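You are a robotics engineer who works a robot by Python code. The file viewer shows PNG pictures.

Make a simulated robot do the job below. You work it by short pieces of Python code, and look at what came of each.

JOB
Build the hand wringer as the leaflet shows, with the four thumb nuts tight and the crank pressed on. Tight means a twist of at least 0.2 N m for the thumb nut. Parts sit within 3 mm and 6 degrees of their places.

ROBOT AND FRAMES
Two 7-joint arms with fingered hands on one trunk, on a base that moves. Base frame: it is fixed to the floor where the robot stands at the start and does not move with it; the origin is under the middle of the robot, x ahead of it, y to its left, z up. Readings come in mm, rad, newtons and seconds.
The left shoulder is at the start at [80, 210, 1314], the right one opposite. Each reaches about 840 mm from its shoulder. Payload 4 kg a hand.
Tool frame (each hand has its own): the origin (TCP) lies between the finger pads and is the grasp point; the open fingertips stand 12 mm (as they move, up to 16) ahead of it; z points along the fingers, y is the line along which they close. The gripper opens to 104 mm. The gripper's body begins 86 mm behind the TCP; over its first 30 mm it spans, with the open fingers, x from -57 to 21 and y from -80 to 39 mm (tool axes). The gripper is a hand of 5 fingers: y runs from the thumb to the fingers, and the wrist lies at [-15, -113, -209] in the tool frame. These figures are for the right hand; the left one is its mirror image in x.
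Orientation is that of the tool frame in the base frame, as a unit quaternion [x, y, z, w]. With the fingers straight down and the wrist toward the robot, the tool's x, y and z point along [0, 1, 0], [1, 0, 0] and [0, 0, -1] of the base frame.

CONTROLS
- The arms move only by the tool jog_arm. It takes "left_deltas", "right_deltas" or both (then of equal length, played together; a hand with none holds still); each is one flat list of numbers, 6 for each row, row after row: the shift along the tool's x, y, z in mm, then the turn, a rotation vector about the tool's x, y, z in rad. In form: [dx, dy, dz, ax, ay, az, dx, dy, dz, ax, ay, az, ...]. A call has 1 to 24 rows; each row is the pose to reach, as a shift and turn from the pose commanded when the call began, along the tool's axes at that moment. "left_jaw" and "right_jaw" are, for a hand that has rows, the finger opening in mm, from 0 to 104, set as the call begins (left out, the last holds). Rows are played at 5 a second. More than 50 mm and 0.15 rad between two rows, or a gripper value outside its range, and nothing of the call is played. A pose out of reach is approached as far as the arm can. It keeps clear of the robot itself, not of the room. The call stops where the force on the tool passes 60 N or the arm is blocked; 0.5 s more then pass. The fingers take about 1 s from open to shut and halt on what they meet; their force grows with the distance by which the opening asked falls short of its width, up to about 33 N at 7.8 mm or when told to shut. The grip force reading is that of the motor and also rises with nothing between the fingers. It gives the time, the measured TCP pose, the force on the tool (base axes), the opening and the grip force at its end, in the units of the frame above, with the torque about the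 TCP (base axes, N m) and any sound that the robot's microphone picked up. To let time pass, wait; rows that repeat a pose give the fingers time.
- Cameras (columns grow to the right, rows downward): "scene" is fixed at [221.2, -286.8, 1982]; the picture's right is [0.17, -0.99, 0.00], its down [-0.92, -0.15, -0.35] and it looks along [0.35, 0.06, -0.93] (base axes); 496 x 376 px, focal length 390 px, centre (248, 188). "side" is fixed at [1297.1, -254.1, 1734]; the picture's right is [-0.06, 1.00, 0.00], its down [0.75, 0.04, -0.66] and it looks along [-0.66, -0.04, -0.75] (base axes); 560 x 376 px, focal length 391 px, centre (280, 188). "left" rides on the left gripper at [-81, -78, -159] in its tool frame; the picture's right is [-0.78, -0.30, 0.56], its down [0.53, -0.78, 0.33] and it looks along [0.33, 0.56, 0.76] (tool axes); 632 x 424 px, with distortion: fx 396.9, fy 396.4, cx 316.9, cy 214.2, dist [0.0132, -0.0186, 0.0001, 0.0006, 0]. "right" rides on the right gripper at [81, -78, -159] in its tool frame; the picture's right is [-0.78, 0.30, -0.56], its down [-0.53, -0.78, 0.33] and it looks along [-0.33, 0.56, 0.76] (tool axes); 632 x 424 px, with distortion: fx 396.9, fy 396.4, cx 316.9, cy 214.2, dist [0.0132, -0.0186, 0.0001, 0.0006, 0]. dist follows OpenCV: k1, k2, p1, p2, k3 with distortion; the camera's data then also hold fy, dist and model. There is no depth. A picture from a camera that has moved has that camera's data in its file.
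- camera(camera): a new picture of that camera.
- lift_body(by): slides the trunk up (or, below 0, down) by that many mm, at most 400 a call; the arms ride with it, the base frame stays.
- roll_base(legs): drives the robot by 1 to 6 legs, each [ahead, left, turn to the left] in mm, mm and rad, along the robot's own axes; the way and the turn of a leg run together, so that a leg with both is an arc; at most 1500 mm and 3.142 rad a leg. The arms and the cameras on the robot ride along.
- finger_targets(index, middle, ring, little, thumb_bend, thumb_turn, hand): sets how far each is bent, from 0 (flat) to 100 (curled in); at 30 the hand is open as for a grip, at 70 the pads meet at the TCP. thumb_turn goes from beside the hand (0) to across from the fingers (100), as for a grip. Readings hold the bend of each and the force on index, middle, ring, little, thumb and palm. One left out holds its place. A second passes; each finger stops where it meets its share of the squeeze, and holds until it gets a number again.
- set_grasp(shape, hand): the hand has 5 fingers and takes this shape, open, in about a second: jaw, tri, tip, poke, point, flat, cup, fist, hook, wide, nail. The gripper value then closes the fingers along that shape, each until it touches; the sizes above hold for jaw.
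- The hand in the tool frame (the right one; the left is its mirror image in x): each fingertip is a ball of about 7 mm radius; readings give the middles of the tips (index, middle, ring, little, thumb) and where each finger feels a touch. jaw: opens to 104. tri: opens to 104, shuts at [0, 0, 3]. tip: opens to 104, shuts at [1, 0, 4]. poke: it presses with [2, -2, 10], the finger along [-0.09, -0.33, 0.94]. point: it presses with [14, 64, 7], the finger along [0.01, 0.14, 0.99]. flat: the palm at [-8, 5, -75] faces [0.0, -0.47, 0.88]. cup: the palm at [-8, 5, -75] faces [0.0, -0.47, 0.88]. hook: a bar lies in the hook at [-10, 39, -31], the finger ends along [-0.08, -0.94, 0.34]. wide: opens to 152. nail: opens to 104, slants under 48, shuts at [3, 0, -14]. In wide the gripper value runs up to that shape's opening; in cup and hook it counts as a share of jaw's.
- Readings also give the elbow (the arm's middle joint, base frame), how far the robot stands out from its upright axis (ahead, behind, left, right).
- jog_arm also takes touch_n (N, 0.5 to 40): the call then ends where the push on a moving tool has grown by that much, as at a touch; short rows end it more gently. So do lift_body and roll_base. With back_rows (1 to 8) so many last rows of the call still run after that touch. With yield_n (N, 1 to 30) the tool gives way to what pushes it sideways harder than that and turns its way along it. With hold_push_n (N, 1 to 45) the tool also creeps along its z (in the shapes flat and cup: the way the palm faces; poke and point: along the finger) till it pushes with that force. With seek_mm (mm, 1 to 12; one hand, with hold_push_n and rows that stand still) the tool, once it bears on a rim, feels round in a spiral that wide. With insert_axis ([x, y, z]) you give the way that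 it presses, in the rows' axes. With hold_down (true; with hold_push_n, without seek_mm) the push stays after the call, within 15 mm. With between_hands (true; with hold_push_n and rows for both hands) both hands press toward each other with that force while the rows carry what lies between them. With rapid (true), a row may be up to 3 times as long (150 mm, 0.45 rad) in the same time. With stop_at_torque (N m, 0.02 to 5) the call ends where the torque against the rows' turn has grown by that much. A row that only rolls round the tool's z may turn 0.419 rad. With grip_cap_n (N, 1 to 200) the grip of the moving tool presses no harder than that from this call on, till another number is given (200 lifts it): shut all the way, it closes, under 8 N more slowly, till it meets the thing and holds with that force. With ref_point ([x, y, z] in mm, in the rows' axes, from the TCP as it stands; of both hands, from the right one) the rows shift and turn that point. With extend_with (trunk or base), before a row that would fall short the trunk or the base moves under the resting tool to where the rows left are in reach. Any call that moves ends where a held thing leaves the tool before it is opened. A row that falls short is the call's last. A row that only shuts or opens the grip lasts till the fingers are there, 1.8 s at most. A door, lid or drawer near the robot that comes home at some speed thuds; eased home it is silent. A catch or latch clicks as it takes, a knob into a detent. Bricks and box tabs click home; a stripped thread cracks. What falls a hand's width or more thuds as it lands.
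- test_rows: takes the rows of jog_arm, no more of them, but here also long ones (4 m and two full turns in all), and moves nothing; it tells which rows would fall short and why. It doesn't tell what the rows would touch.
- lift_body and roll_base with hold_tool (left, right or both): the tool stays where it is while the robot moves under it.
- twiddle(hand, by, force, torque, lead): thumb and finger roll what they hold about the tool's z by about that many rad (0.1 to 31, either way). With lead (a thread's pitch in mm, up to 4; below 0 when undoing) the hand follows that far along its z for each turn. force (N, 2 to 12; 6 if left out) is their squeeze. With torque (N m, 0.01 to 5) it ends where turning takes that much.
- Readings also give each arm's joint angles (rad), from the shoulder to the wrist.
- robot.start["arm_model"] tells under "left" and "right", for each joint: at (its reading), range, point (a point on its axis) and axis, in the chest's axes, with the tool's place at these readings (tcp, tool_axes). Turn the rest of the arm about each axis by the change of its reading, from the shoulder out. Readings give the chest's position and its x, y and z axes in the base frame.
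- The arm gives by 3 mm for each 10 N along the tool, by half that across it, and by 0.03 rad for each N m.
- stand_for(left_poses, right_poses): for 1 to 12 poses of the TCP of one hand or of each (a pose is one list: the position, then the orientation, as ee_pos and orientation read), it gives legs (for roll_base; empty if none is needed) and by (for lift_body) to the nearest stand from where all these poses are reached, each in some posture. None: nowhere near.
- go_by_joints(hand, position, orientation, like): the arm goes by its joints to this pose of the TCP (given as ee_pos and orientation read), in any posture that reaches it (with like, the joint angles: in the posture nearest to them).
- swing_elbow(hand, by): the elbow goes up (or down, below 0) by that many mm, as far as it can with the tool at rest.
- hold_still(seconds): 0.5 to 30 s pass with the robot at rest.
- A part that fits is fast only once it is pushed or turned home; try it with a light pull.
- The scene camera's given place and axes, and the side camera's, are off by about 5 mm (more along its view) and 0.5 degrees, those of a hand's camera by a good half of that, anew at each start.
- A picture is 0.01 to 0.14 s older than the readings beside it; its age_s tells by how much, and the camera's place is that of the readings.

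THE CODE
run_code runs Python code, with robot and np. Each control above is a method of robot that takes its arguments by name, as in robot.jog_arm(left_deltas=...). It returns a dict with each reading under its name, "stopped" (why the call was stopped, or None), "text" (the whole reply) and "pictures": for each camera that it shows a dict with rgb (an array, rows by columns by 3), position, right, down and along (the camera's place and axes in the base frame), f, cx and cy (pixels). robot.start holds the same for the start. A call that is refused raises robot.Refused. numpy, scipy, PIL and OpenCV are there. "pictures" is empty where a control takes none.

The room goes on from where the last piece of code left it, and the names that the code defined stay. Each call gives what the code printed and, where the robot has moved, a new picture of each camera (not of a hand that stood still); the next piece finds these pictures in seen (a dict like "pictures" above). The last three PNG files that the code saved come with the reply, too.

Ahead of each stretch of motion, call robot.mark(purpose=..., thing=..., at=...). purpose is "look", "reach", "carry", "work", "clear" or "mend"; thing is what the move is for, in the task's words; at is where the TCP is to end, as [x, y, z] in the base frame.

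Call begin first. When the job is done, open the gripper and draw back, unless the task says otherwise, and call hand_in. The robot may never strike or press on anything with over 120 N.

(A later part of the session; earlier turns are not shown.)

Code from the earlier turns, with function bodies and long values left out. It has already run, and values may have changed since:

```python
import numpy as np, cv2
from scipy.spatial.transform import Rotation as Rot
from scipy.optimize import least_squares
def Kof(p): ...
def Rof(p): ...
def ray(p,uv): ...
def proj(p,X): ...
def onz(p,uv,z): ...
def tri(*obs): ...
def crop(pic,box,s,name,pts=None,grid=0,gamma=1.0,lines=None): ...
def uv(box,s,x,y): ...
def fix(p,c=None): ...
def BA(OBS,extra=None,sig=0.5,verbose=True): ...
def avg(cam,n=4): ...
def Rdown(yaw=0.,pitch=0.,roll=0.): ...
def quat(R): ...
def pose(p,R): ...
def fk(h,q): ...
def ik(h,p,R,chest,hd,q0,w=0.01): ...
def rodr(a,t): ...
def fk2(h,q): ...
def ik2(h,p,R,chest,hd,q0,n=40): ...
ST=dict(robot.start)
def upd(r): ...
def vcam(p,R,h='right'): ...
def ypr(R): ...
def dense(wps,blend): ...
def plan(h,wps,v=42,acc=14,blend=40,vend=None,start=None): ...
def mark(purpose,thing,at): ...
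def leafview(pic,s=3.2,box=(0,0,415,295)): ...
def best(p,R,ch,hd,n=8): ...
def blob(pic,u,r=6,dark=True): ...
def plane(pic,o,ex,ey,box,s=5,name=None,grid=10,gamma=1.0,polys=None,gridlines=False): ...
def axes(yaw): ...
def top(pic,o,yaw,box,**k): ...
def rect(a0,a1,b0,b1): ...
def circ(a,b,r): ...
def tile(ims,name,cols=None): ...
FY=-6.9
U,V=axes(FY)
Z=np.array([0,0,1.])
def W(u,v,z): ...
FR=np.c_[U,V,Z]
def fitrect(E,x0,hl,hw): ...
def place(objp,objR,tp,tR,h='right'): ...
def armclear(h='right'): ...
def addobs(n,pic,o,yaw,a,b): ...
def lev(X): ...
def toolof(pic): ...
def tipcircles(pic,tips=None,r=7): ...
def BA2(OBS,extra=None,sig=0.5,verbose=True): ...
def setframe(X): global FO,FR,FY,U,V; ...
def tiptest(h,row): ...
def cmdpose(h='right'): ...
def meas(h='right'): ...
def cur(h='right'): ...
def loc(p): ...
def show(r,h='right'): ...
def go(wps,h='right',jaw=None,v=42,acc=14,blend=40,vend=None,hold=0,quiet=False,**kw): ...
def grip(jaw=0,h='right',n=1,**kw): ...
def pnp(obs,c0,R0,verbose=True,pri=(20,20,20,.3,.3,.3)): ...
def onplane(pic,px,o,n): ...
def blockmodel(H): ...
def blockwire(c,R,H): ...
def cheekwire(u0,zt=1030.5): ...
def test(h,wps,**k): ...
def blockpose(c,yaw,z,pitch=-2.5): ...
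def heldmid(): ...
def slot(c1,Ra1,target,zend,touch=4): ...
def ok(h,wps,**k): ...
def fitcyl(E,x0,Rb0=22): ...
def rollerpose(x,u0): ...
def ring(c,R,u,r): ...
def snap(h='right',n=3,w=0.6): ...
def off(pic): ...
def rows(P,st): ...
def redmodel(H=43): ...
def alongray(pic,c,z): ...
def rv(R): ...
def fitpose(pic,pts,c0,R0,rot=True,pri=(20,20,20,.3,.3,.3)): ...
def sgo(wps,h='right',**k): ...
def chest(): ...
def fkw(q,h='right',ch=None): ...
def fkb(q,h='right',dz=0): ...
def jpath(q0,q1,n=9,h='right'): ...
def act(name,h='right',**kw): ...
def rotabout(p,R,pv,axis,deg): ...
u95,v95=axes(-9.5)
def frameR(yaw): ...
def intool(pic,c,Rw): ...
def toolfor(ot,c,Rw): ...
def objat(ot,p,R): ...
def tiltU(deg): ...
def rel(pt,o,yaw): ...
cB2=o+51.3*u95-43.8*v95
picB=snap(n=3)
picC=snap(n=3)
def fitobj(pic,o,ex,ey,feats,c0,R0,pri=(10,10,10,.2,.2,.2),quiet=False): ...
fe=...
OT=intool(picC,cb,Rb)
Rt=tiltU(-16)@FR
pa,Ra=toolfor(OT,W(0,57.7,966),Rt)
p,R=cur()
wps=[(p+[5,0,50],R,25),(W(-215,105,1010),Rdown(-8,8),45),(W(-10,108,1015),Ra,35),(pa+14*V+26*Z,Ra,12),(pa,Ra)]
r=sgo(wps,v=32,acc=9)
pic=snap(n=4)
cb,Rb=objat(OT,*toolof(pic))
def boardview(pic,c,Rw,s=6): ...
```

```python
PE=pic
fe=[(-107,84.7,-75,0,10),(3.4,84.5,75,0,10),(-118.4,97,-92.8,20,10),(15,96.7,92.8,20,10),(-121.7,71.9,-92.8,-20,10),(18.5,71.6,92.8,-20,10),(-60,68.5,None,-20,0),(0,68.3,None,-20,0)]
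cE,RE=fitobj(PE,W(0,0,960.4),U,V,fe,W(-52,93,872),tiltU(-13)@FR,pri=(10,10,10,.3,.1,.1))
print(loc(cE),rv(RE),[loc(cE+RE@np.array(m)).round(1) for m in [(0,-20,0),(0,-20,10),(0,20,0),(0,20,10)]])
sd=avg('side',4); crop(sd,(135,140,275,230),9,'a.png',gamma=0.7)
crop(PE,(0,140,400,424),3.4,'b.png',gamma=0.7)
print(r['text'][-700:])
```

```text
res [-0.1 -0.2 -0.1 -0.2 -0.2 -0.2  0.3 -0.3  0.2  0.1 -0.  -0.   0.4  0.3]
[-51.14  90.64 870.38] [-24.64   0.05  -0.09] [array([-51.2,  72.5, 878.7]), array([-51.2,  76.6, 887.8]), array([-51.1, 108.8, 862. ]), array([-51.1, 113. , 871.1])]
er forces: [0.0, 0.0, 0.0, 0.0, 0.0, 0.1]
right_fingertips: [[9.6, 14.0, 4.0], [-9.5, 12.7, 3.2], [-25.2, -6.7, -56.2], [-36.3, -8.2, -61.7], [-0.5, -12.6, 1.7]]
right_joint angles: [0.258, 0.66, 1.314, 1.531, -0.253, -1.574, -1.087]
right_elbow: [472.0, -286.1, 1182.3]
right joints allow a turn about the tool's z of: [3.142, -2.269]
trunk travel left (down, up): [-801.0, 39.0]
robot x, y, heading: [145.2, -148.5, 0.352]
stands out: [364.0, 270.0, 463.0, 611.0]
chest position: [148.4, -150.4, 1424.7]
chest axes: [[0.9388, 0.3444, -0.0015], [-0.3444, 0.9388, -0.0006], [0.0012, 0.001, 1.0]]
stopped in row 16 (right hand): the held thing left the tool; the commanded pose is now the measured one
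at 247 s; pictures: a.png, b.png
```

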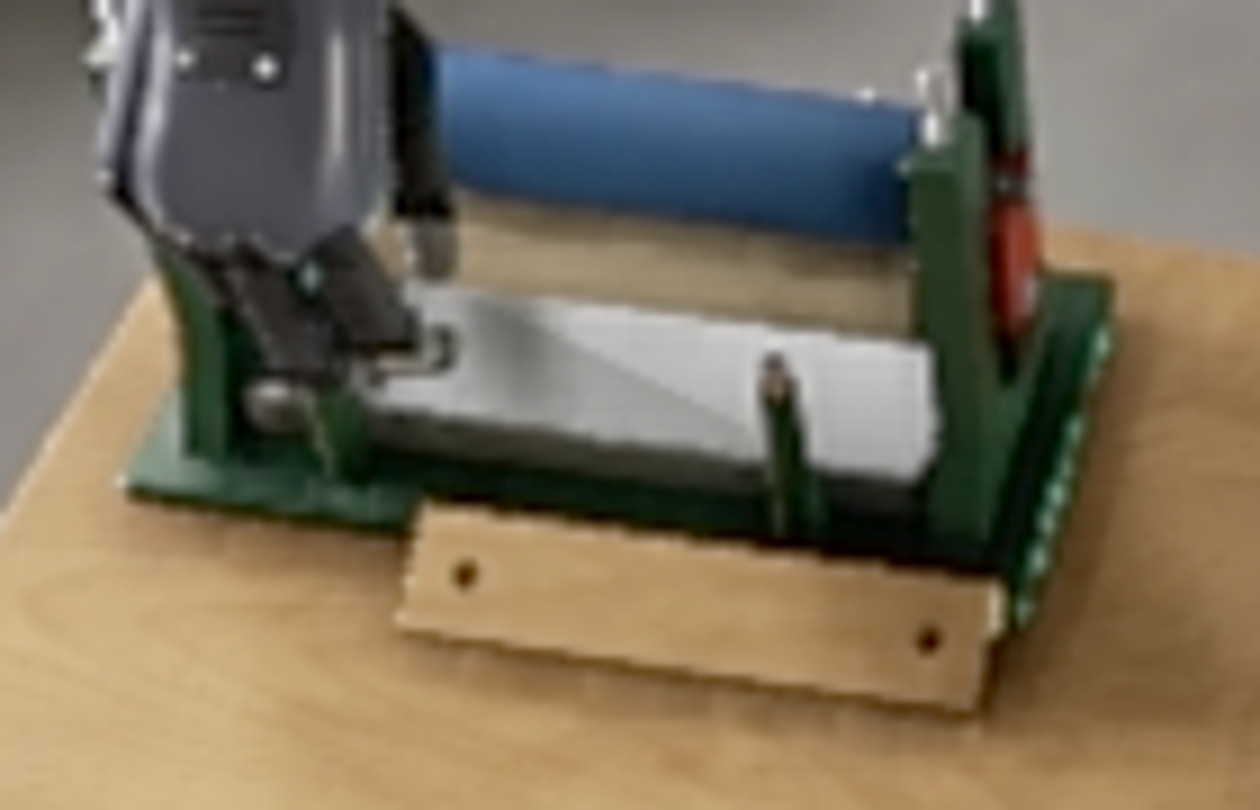

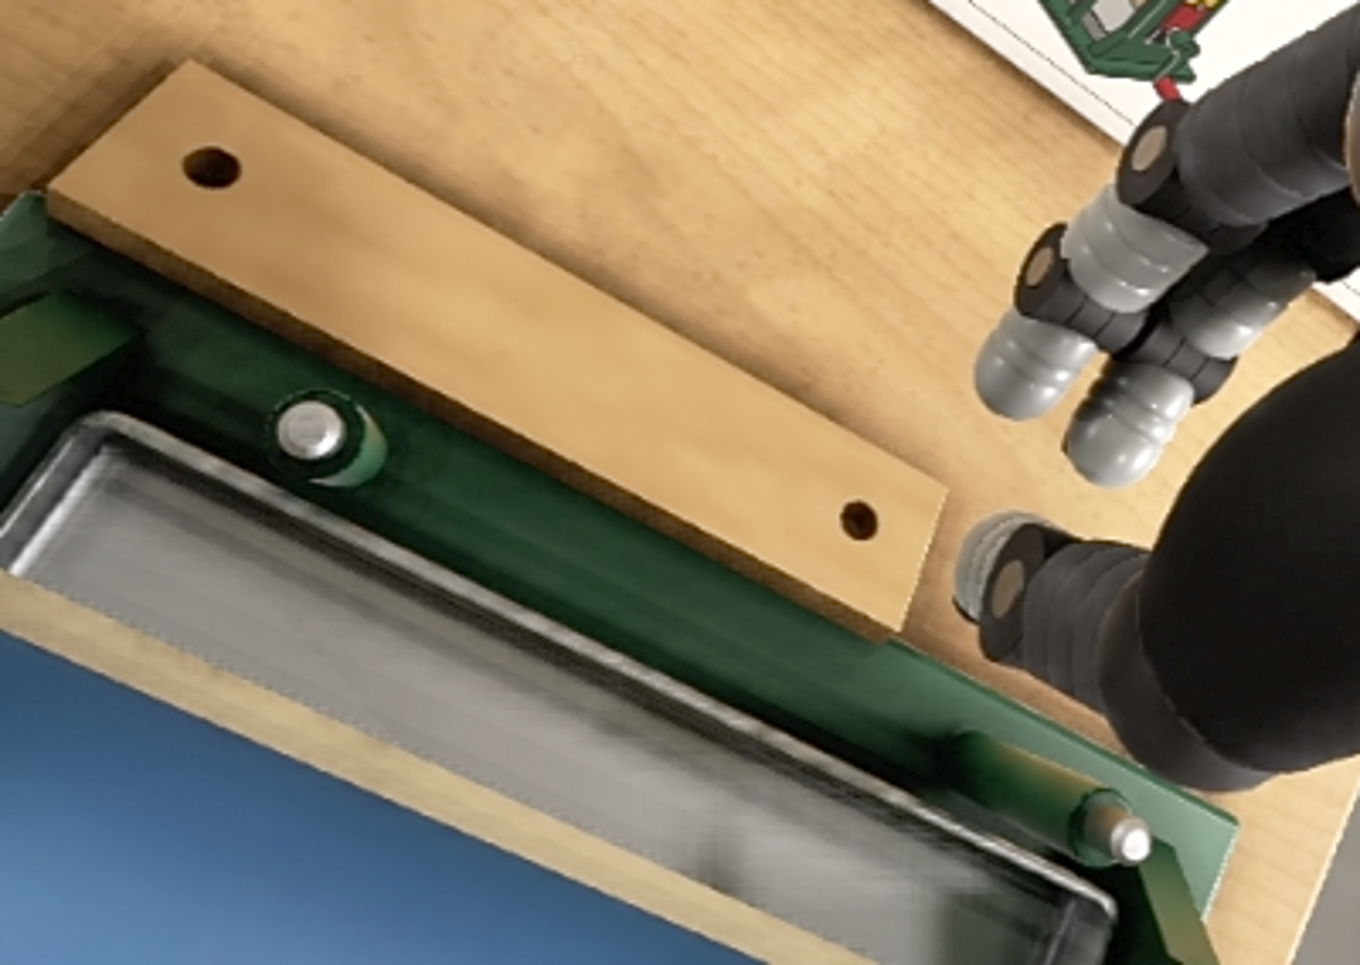

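```python
b=(135,140,275,230)
for px,ap in (((463,573),(3.4,84.5)),((928,638),(-107,84.7))):
    cam=fix(PE)['position']; pxh=proj(fix(PE),W(ap[0],ap[1],960.4))[0]
    t=tri((fix(PE),pxh),(fix(sd),uv(b,9,*px))); print(t, loc(t[0] if isinstance(t,tuple) else t))
mark('mend','board',list(W(-40,96,885)))
act('set_grasp',shape='nail')
print(ST['right_fingertips'])
p,R=cur()
RN=Rdown(FY,19)
sgo([(W(-25,108,960),RN)],jaw=48,v=24,acc=9,hold=1)
print(ST['right_fingertips'],ST['right_bend'])
pic=snap(n=4)
tile([boardview(pic,cE,RE)],'a.png')
crop(pic,(230,130,480,424),4,'b.png',gamma=0.6)
```

```text
(array([ 613.78, -555.  ,  881.68]), [0.4, 0.1]) [ 23.49  94.34 881.68]
(array([ 631.13, -406.4 ,  881.68]), [0.7, 0.1]) [-126.11   94.34  881.68]
t 248.3 | cmd [ 616.05 -544.72 1008.81] loc [  13.03   95.4  1008.81] ypr [-7.1 14.   3.9] read-cmd [ 0.15 -1.18  0.09] [ 0.09  0.19 -0.08] 
    F [0.7, 0.2, -0.5] T [0.01, 0.02, 0.01] w 97.8 ff [0.1, 0.1, 0.0, 0.0, 0.0, 0.0] elbow [472.0, -286.1, 1182.3]
[[0.8, 58.6, 3.1], [-9.5, -5.4, -44.3], [-25.2, -6.7, -56.2], [-36.3, -8.2, -61.7], [0.2, -57.9, 2.7]]
t 250.7 | cmd [ 632.97 -508.41  960.  ] loc [-25. 108. 960.] ypr [-6.7 19.   0. ] read-cmd [2.03 0.61 0.8 ] [ 0.19  0.07 -0.12] 
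    F [-1.1, 0.0, -0.4] T [0.02, 0.02, 0.04] w 48.1 ff [0.0, 0.0, 0.1, 0.1, 0.0, 0.0] elbow [446.0, -257.5, 1173.1]
[[0.7, 30.7, -14.6], [-9.1, -4.3, -47.0], [-25.2, -6.8, -54.7], [-36.3, -8.2, -61.7], [0.6, -32.5, -14.3]] [60.0, 93.0, 95.0, 96.0, 38.0, 100.0]
    pic-cmd [1.69 0.15 1.05] [ 0.2  -0.15 -0.09]
at 251 s; pictures: scene, right, side, a.png, b.png
```

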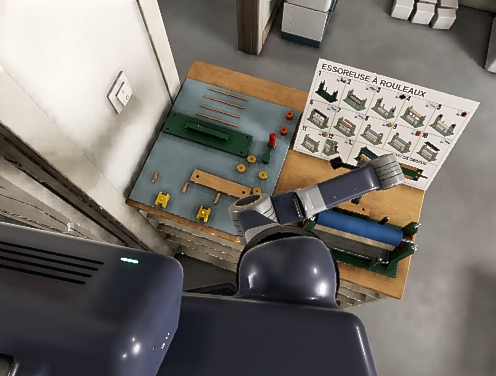

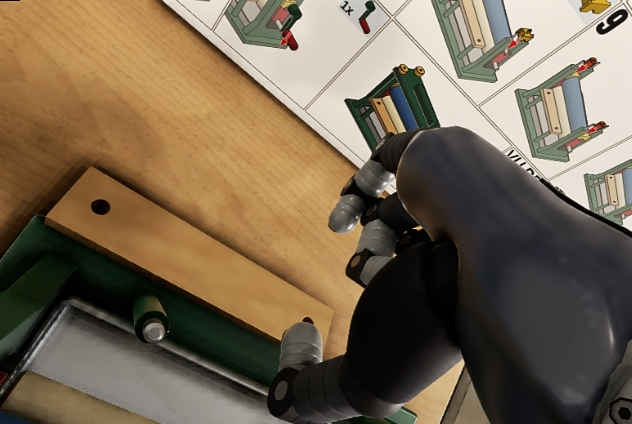

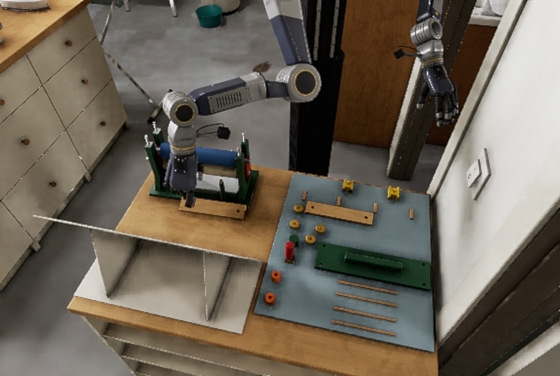

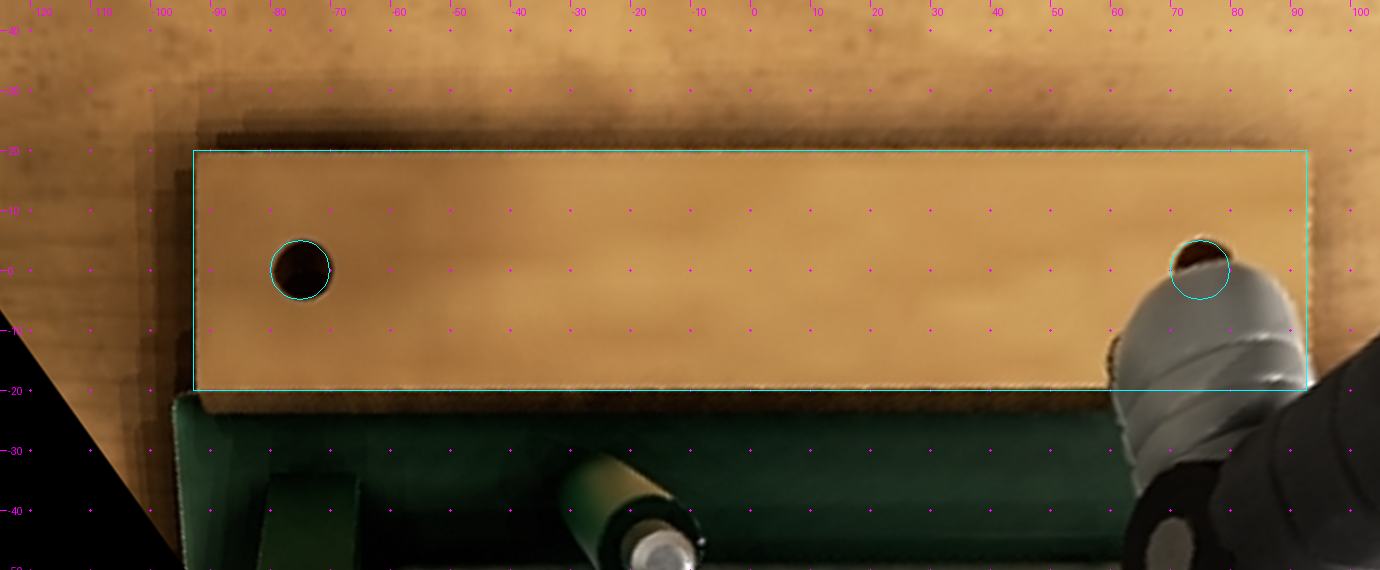

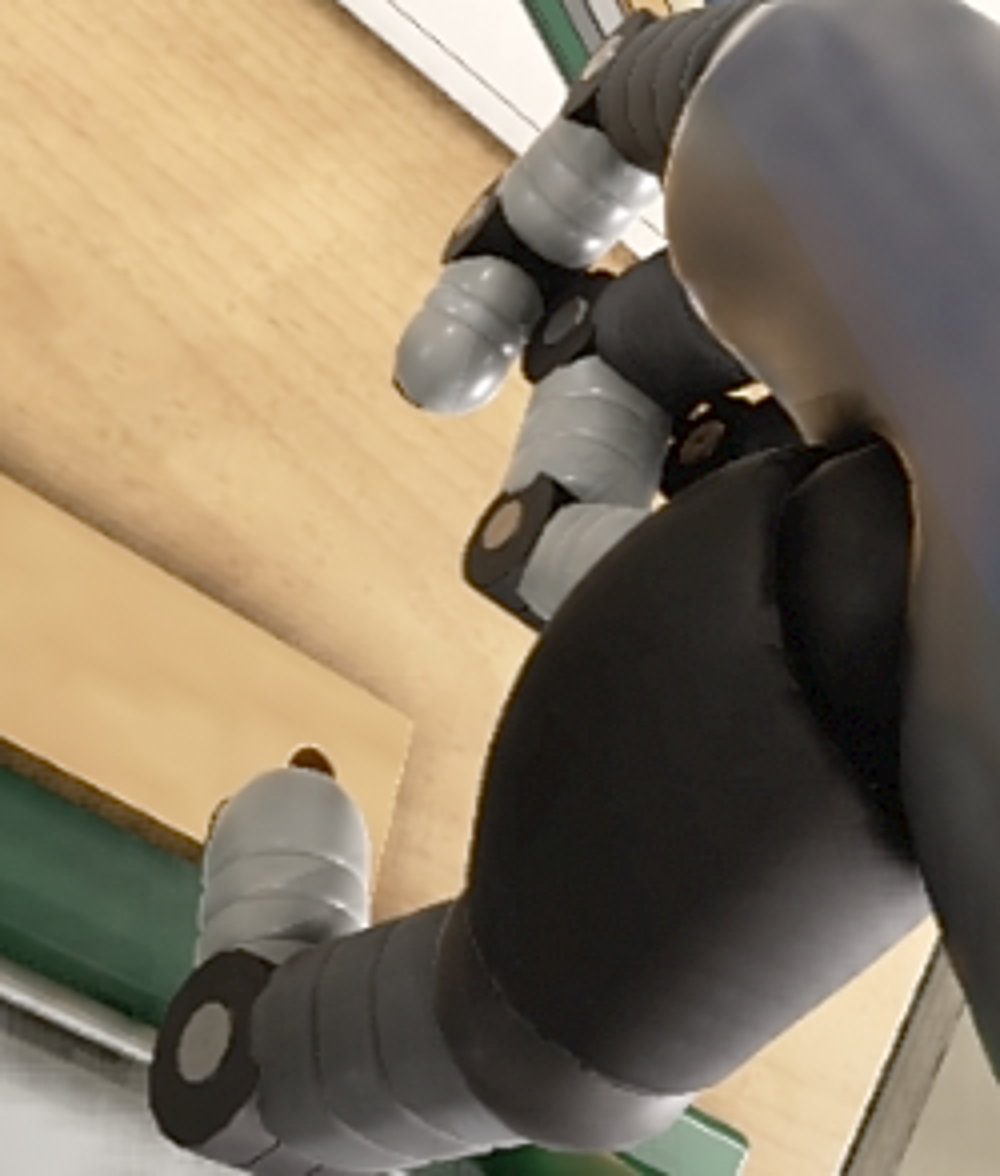

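```python
act('set_grasp',shape='tri')
RD=Rdown(FY,12.5)
tp=W(-30,95.3,882.5)
mark('mend','board',list(tp))
sgo([(tp-50*RD[:,2],RD,10),(tp-18*RD[:,2],RD)],jaw=48,v=20,acc=8)
pic=snap(n=3)
print(ST['right_fingertips'],loc(fix(pic)['position']))
tile([boardview(pic,cE,RE)],'a.png')
sd=avg('side',3); crop(sd,(135,100,275,230),8,'b.png',gamma=0.7)
```

```text
t 251.6 | cmd [ 632.97 -508.41  960.  ] loc [-25. 108. 960.] ypr [-6.7 19.   0. ] read-cmd [1.83 0.71 0.6 ] [ 0.19  0.07 -0.12] 
    F [0.5, -0.8, -0.3] T [-0.01, 0.0, -0.02] w 92.8 ff [0.0, 0.0, 0.0, 0.0, 0.0, 0.0] elbow [446.0, -257.5, 1173.1]
t 253.2 | cmd [ 624.81 -502.43  900.07] loc [-30.    99.2  900.07] ypr [-6.7 12.5  0. ] read-cmd [-0.71  0.03  0.73] [ 0.24  0.01 -0.14] 
    F [-0.3, -0.5, 0.2] T [-0.01, -0.02, 0.01] w 44.8 ff [0.0, 0.0, 0.0, 0.0, 0.1, 0.0] elbow [403.3, -251.2, 1155.0]
    pic-cmd [-0.16  0.8   2.31] [ 0.17 -0.21 -0.05]
[[9.4, 27.4, 2.8], [-9.0, 28.5, 3.4], [-24.9, -6.6, -55.8], [-36.3, -8.2, -61.7], [-0.1, -29.1, 2.6]] [-108.48   54.29 1071.94]
at 253 s; pictures: scene, right, side, a.png, b.png
```

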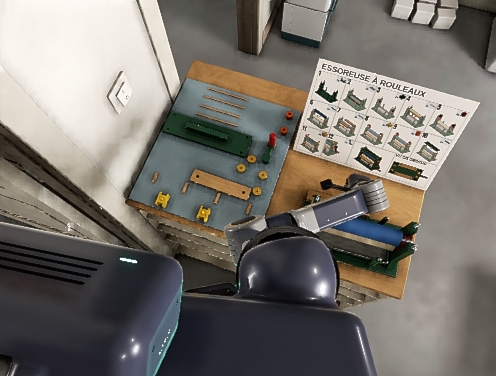

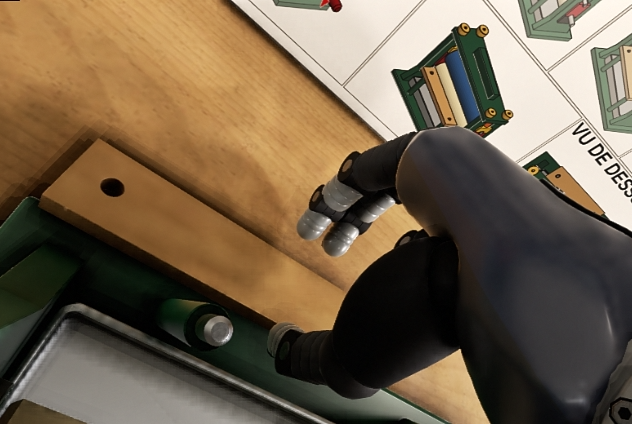

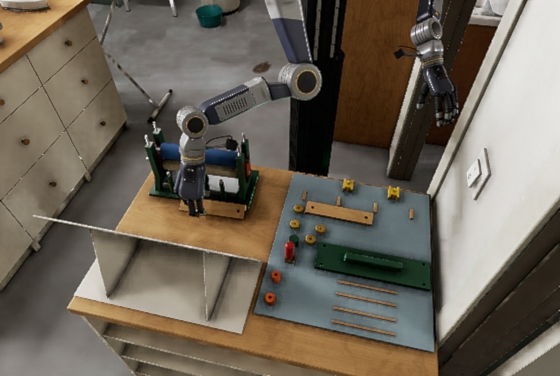

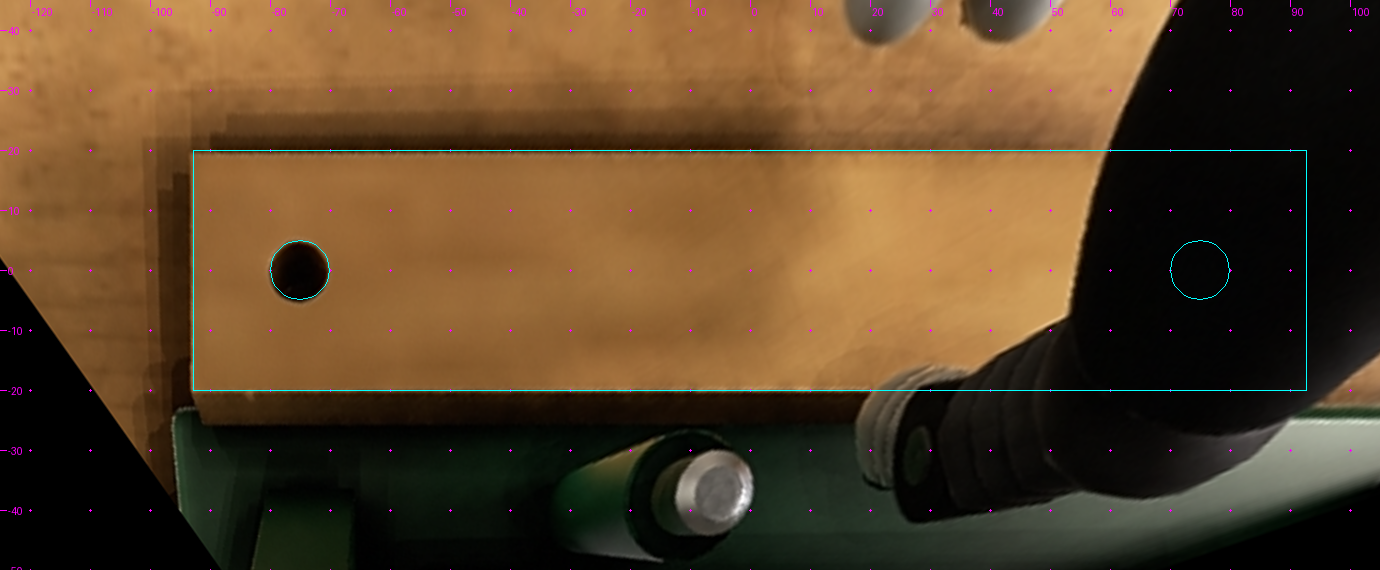

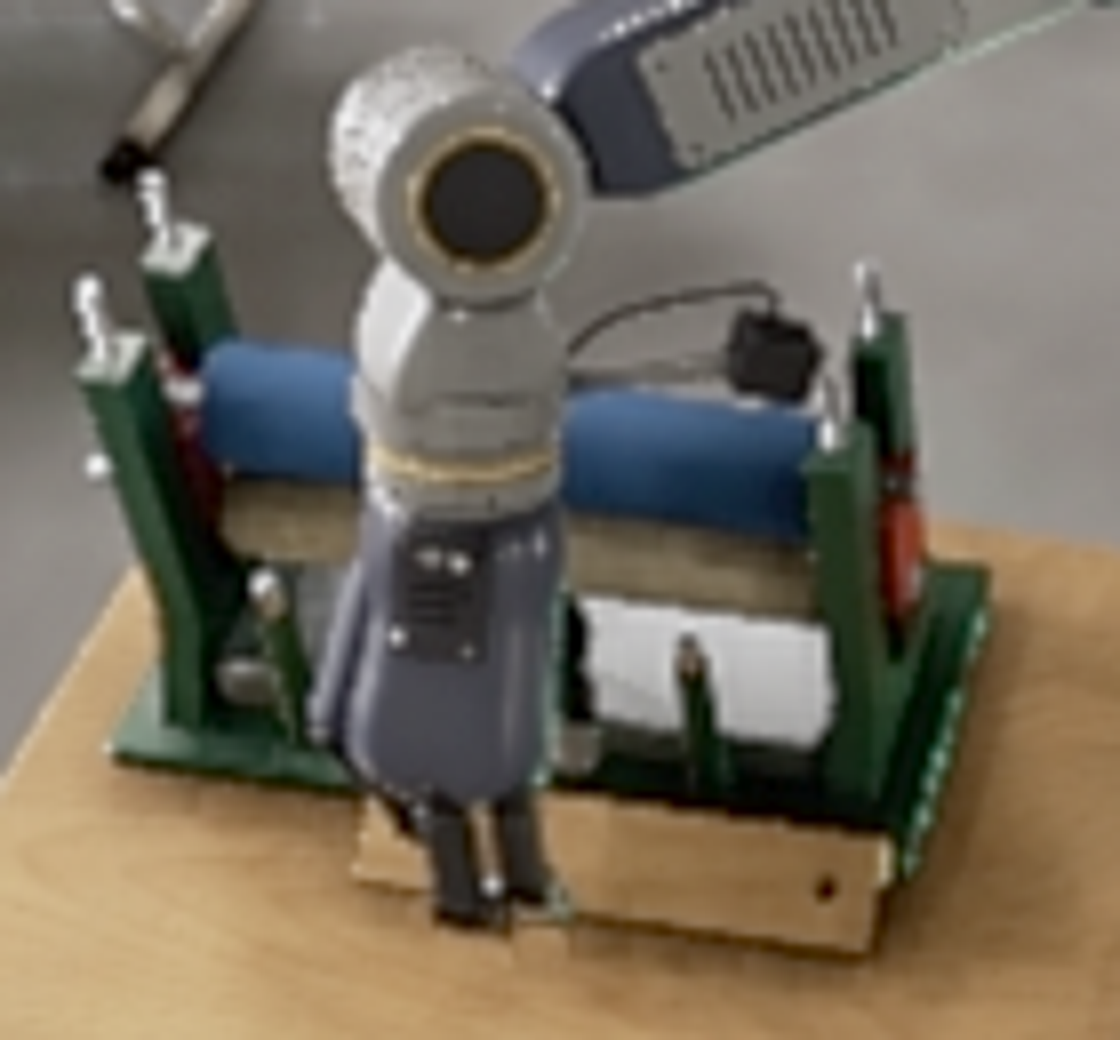

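```python
RD=Rdown(FY,15.5)
tp=W(-40,93.3,879.6)
go([(tp-12*RD[:,2],RD)],jaw=52,v=10,acc=5,quiet=True)
r=go([(tp+3*RD[:,2],RD)],v=4,acc=3,touch_n=3)
print(ST['right_fingertips'],ST['right_touch'])
grip(20,grip_cap_n=6)
print(ST['right_touch'])
pic=snap(n=3)
tile([boardview(pic,cE,RE)],'a.png')
```

```text
t 255.8 | cmd [ 620.35 -491.95  880.  ] loc [-39.89  93.55 880.  ] ypr [-6.6 15.5  0. ] read-cmd [-0.55 -0.15  0.3 ] [-0.33 -0.09  0.06] 
    F [-0.7, -0.2, 0.9] T [-0.02, -0.03, 0.03] w 51.3 ff [0.3, 0.1, 0.0, 0.1, 0.1, 0.0] elbow [401.6, -250.4, 1153.2]
   > stopped in row 5 (right hand): the force on the tool changed by as much as was asked; the commanded pose now lies on the row's line, as far along as the tool got
[[9.5, 33.0, 4.4], [-8.7, 33.3, 3.7], [-25.1, -6.7, -55.7], [-35.3, -7.8, -60.8], [0.6, -33.8, 3.6]] [[10.6, 33.6, 12.7], None, None, None, None]
t 256.9 | cmd [ 620.35 -491.95  880.  ] loc [-39.89  93.55 880.  ] ypr [-6.6 15.5  0. ] read-cmd [-0.95  0.05  0.6 ] [-0.33 -0.09  0.06] 
    F [1.7, -0.4, 1.8] T [0.01, -0.04, -0.03] w 35.6 ff [2.8, 2.2, 0.1, 0.0, 5.0, 0.1] elbow [401.6, -250.4, 1153.2]
    tips [[7.8, 25.5, 3.8], [-8.8, 24.2, 4.0], [-24.5, -6.9, -58.7], [-36.2, -8.0, -66.2], [0.9, -26.2, 3.0]] [56.0, 57.0, 98.0, 99.0, 56.0, 100.0]
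[[8.2, 19.9, 6.7], [-7.9, 20.2, 7.1], None, None, [-0.5, -19.5, 3.8]]
    pic-cmd [0.8  0.37 1.71] [-0.13 -0.21 -0.03]
at 257 s; pictures: scene, right, side, a.png
```

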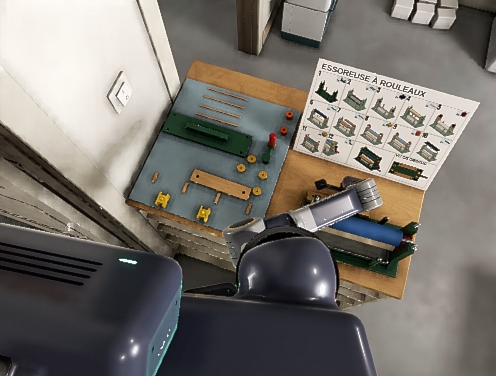

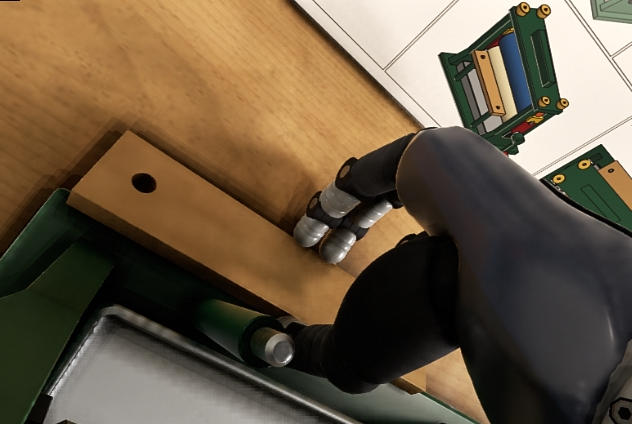

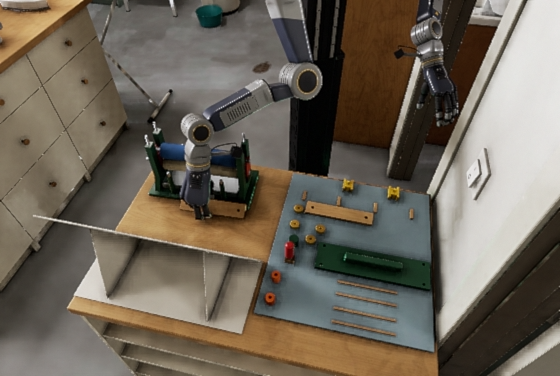

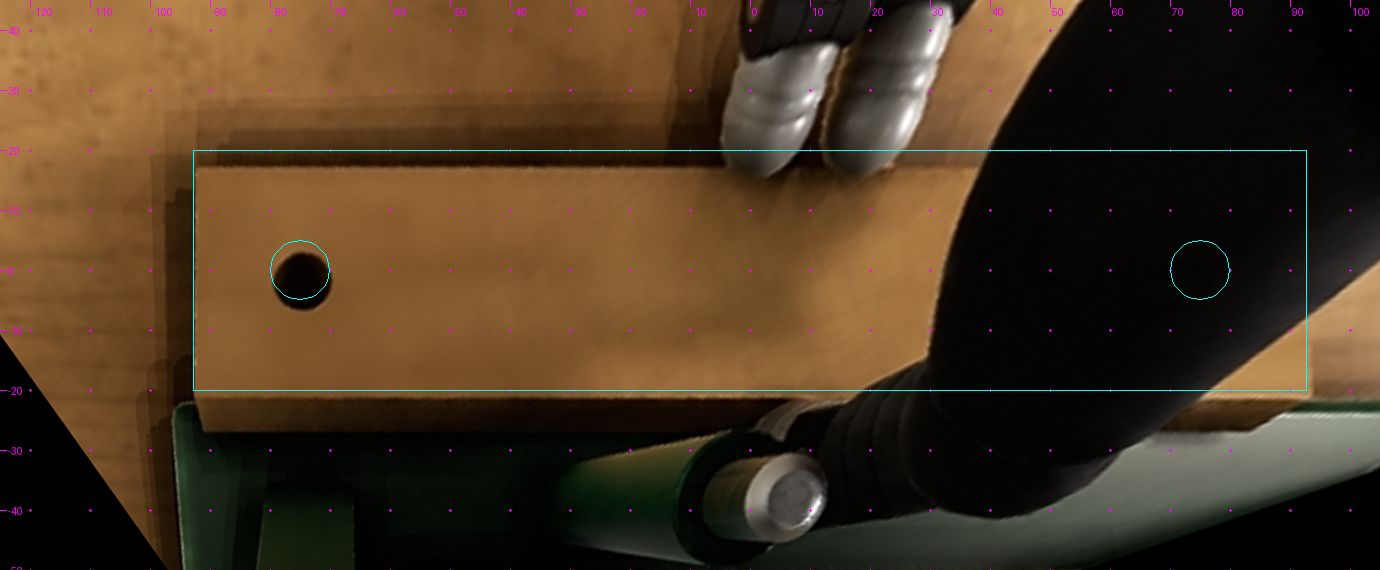

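```python
PF=pic
fe=[(-74.6,-1.8,-75,0,10),(-92.2,17.3,-92.8,20,10),(-92.6,-21.3,-92.8,-20,10),(-30,17.2,None,20,10),(36,17.1,None,20,10),(0,-21.2,None,-20,10),(92.7,-21.3,92.8,-20,10),(-91.2,-26.9,-92.8,-20,0),(-10,-26.9,None,-20,0),(84,-26.6,92.8,-20,0)]
cF,RF_=fitobj(PF,cE+10*RE[:,2],RE[:,0],RE[:,1],fe,cE,RE,pri=(10,10,10,.2,.1,.1))
print(loc(cF),rv(RF_))
o_=intool(PF,cF,RF_)
for m in [(9,20,10),(9,20,0),(9,-20,10),(9,-20,0)]: print(m,(o_[0]+o_[1]@np.array(m)).round(1),loc(cF+RF_@np.array(m)).round(1))
p,R=toolof(PF); t=np.array(ST['right_fingertips'])
def ball(c,r,pic):
    cam=fix(pic)['position']; d=(c-cam)/np.linalg.norm(c-cam); a=np.cross(d,Z); a/=np.linalg.norm(a); b=np.cross(d,a)
    return [c+r*(np.cos(s)*a+np.sin(s)*b) for s in np.linspace(0,2*np.pi,30)]
crop(fix(PF),(270,190,380,290),10,'a.png',gamma=0.7,lines=[ball(p+R@t[i],7,PF) for i in (0,1)])
```

```text
res [ 0.2  0.1 -0.1  0.2  0.1 -0.2 -0.1 -0.4 -0.1 -0.9 -0.2 -0.3  0.1  0.1  1.   0.5]
[-50.97  88.91 870.08] [-27.07  -0.56  -0.3 ]
(9, 20, 10) [ 1.7 19.6  6.1] [-41.9 111.2 870. ]
(9, 20, 0) [ 1.7 17.5 15.9] [-41.8 106.7 861.1]
(9, -20, 10) [  2.  -19.6  -2. ] [-42.2  75.6 888.2]
(9, -20, 0) [  1.9 -21.6   7.8] [-42.1  71.1 879.3]
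at 257 s; pictures: a.png
```

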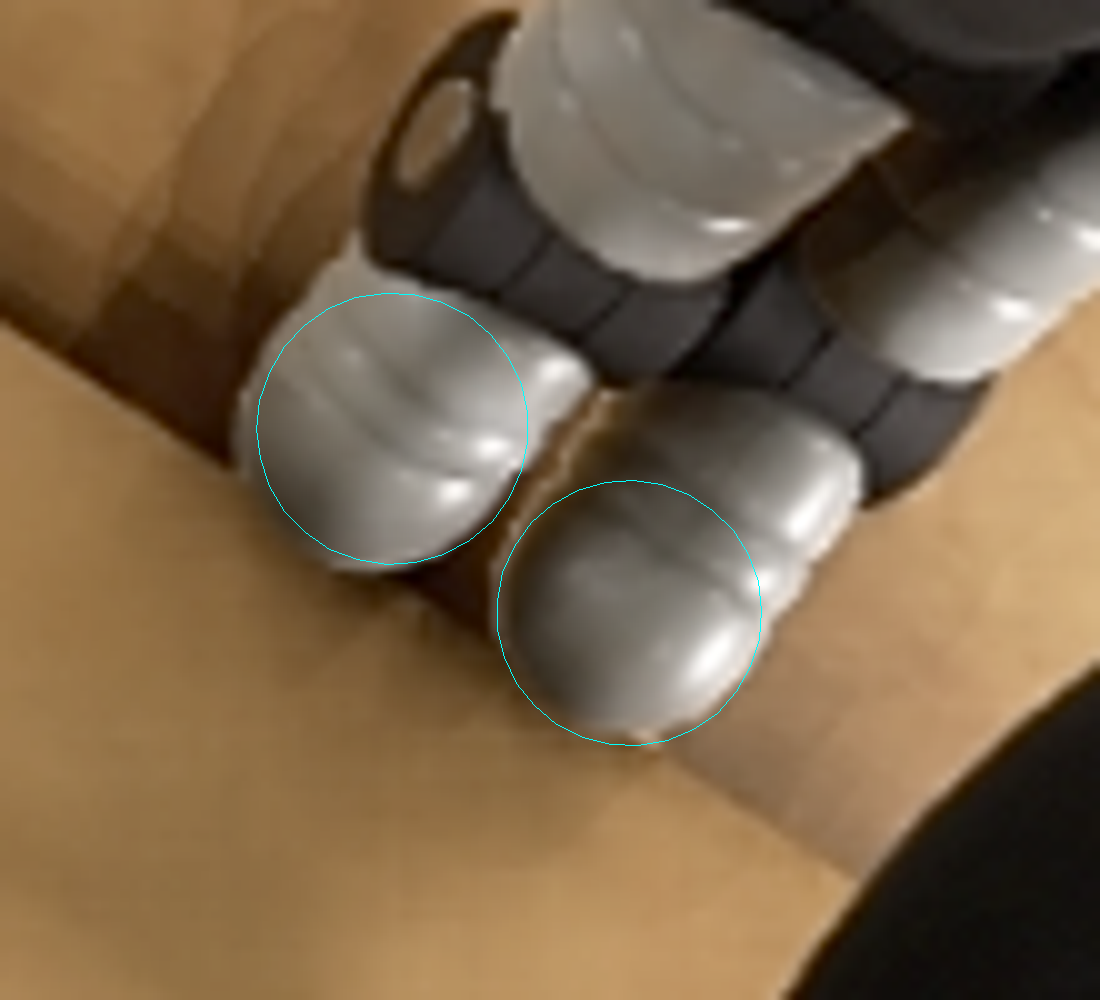

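```python
p,R=cur()
mark('mend','board',list(W(-40,140,875)))
wps=[(W(-40,116,880),R,4),(W(-40,140,874.6),Rdown(FY,0))]
r=sgo(wps,v=6,acc=3)
print(ST['right_touch'],ST['right_fingertips'])
pic=snap(n=3)
c0=W(-51,140,861)
tile([boardview(pic,c0,FR)],'a.png')
```

```text
t 261.0 | cmd [ 666.5  -497.22  874.6 ] loc [-40.  140.  874.6] ypr [-6.7  0.   0. ] read-cmd [-0.4  -1.08  2.9 ] [-0.26 -0.23 -0.15] 
    F [-1.2, -0.5, 4.7] T [-0.04, -0.08, -0.02] w 35.8 ff [2.1, 3.1, 0.1, 0.0, 5.0, 0.0] elbow [387.6, -255.4, 1147.4]
[[8.9, 20.2, 8.1], [-8.3, 19.9, 8.0], None, None, [-0.4, -20.9, 3.4]] [[8.5, 23.7, 3.5], [-7.6, 23.7, 3.2], [-25.7, -5.1, -63.0], [-37.1, -6.1, -69.4], [0.9, -26.2, 3.0]]
    pic-cmd [-1.16  0.54  3.61] [-0.25 -0.33  0.01]
at 261 s; pictures: scene, right, side, a.png
```

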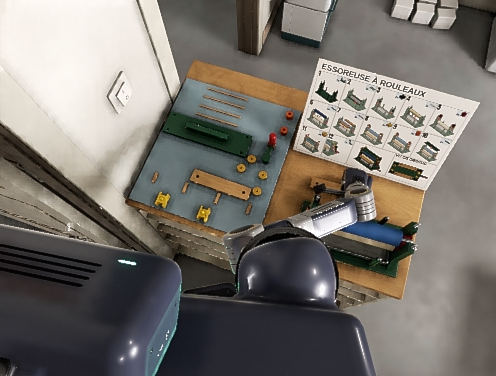

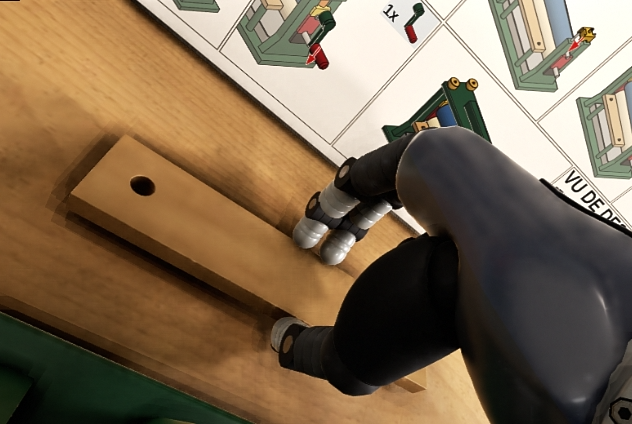

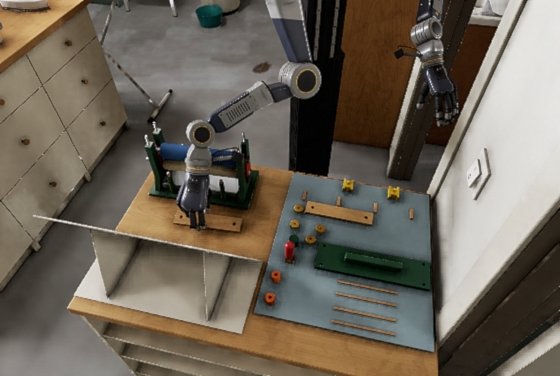

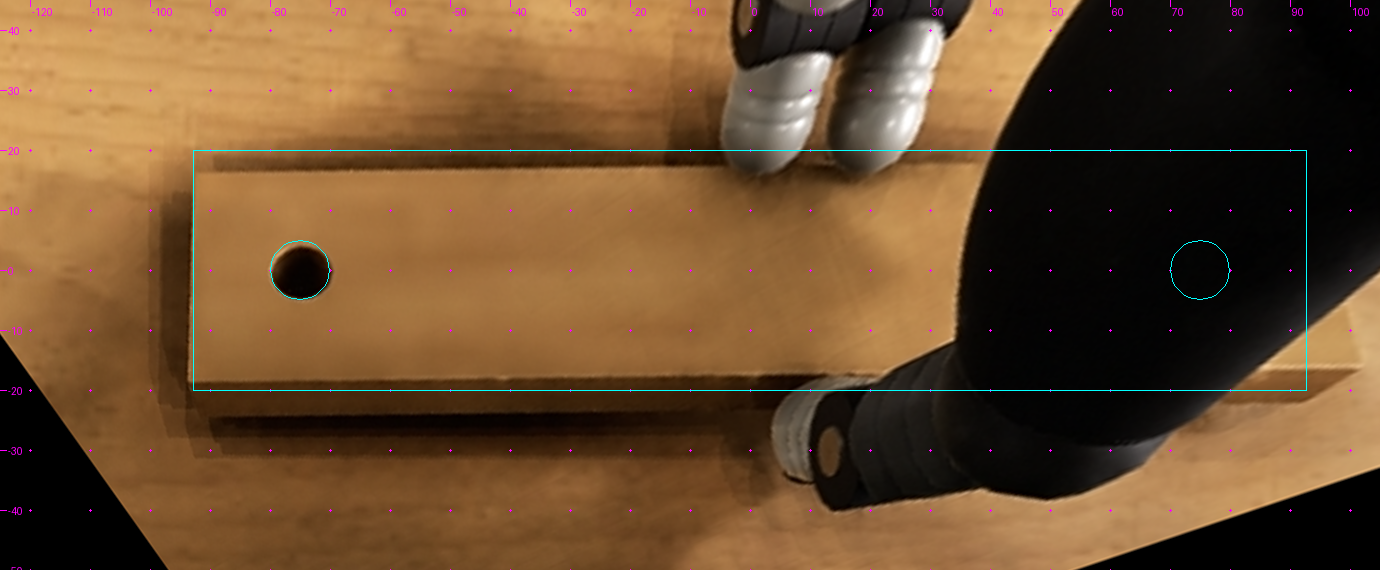

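```python
p,R=cur()
go([(p+2*Z,R,1),(W(-50.5,139,877.5),R)],jaw=50,v=4,acc=3,hold=1)
pic=snap(n=3)
tile([boardview(pic,c0,FR)],'a.png')
print(ST['right_fingertips'])
```

```text
t 262.5 | cmd [ 666.72 -486.68  877.5 ] loc [-50.5 139.  877.5] ypr [-6.7  0.   0. ] read-cmd [-0.72 -0.72  0.1 ] [-0.16  0.01  0.01] 
    F [0.0, -0.8, 0.5] T [0.01, -0.02, -0.01] w 49.6 ff [0.0, 0.0, 0.0, 0.1, 0.0, 0.1] elbow [377.8, -248.1, 1146.5]
    pic-cmd [-2.   -1.37  1.97] [-0.13 -0.11 -0.06]
[[8.7, 32.2, 3.6], [-8.4, 30.9, 2.9], [-24.6, -4.9, -57.7], [-36.9, -8.5, -63.7], [-1.0, -32.7, 3.1]]
at 262 s; pictures: scene, right, side, a.png
```

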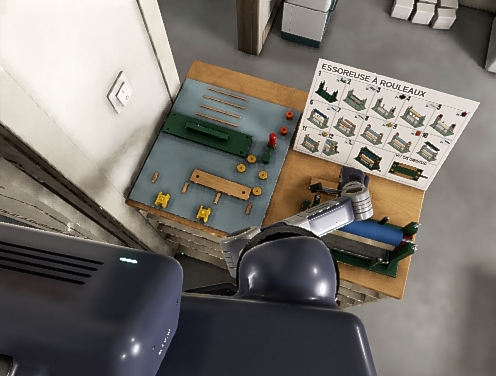

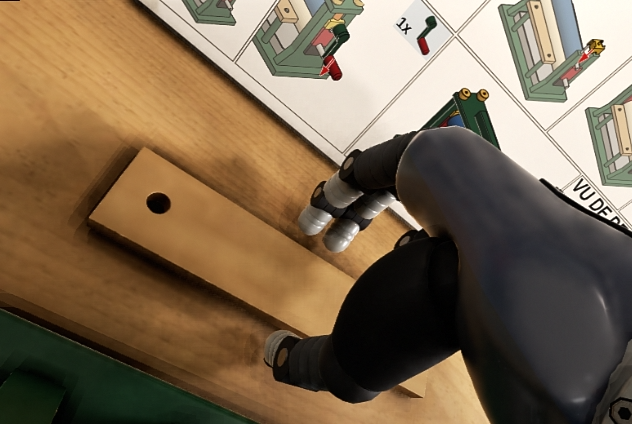

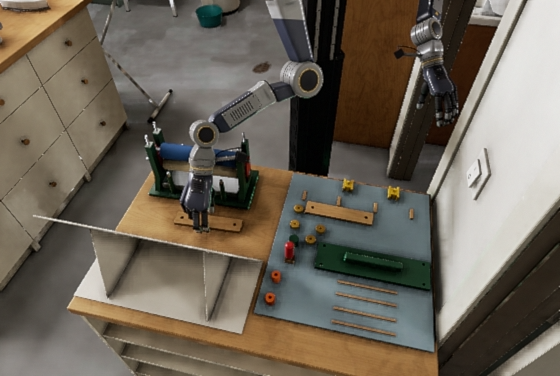

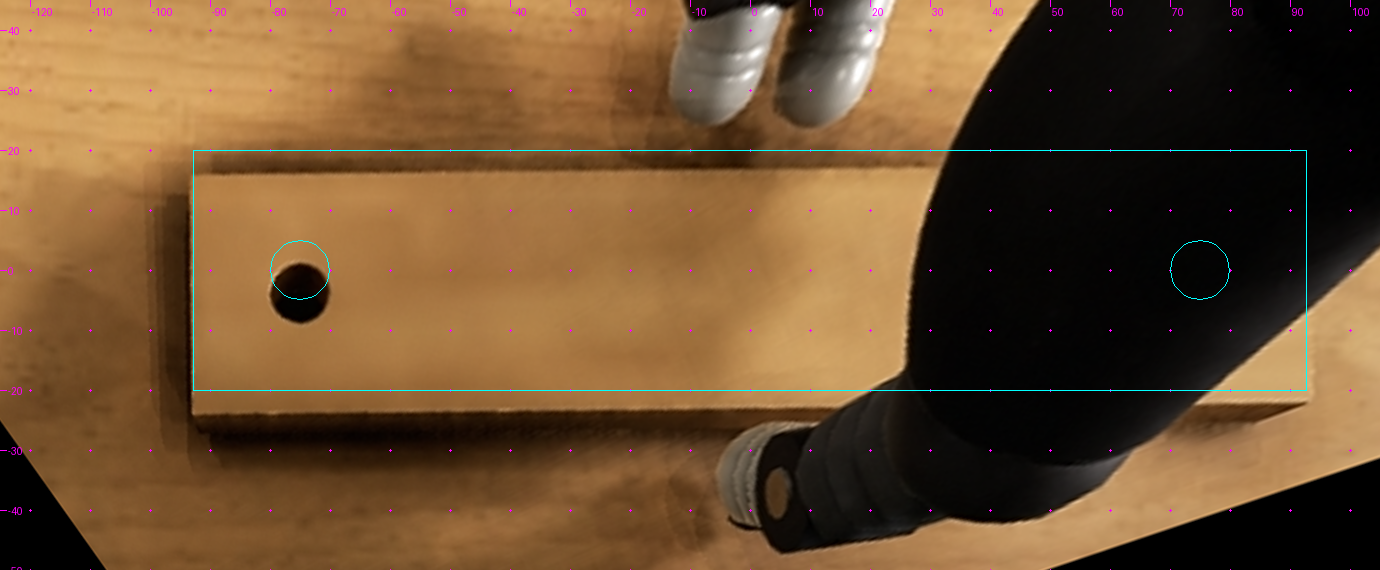

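```python
p,R=cur()
R=Rdown(FY+0.5,0)
r=go([(p-1.0*V-9*Z,R)],jaw=46,v=4,acc=3,touch_n=4)
print(ST['right_fingertips'],ST['right_touch'])
r=grip(20,n=2,grip_cap_n=6,hold_push_n=4)
print(ST['right_touch'])
pic=snap(n=3); PG=pic
c0=W(-51,137,861.4)
tile([boardview(pic,c0,FR)],'a.png')
```

```text
t 263.8 | cmd [ 666.   -486.49  872.  ] loc [-50.61 138.26 872.  ] ypr [-6.3  0.   0. ] read-cmd [-0.7   1.19  0.1 ] [-0.17 -0.15 -0.01] 
    F [0.6, -0.6, 0.9] T [0.02, 0.0, 0.0] w 46.7 ff [0.5, 0.0, 0.0, 0.0, 0.6, 0.0] elbow [378.4, -251.3, 1148.1]
   > stopped in row 3 (right hand): the force on the tool changed by as much as was asked; the commanded pose now lies on the row's line, as far along as the tool got
[[9.0, 30.4, 4.3], [-8.4, 30.6, 3.2], [-25.2, -7.4, -55.7], [-35.5, -9.0, -62.4], [0.5, -30.9, 3.0]] [[13.1, 31.2, 12.5], None, None, None, [3.8, -35.1, 11.8]]
t 265.1 | cmd [ 665.44 -486.41  870.  ] loc [-50.61 137.69 870.  ] ypr [-6.3  0.   0. ] read-cmd [-1.04  1.51  2.4 ] [-0.17 -0.15 -0.  ] 
    F [0.5, 1.0, 4.0] T [0.01, 0.1, -0.02] w 36.9 ff [2.8, 3.0, 0.0, 0.1, 9.7, 0.1] elbow [375.9, -251.4, 1145.7]
    tips [[9.0, 25.1, 4.0], [-8.4, 24.9, 4.0], [-25.3, -6.9, -61.5], [-36.0, -7.1, -66.2], [0.4, -25.8, 3.6]] [57.0, 57.0, 99.0, 100.0, 55.0, 100.0]
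[[9.2, 20.0, 2.8], [-8.4, 18.6, 3.8], None, None, [2.4, -24.3, 6.3]]
    pic-cmd [-1.37  1.15  2.35] [-0.09 -0.15  0.08]
at 265 s; pictures: scene, right, side, a.png
```

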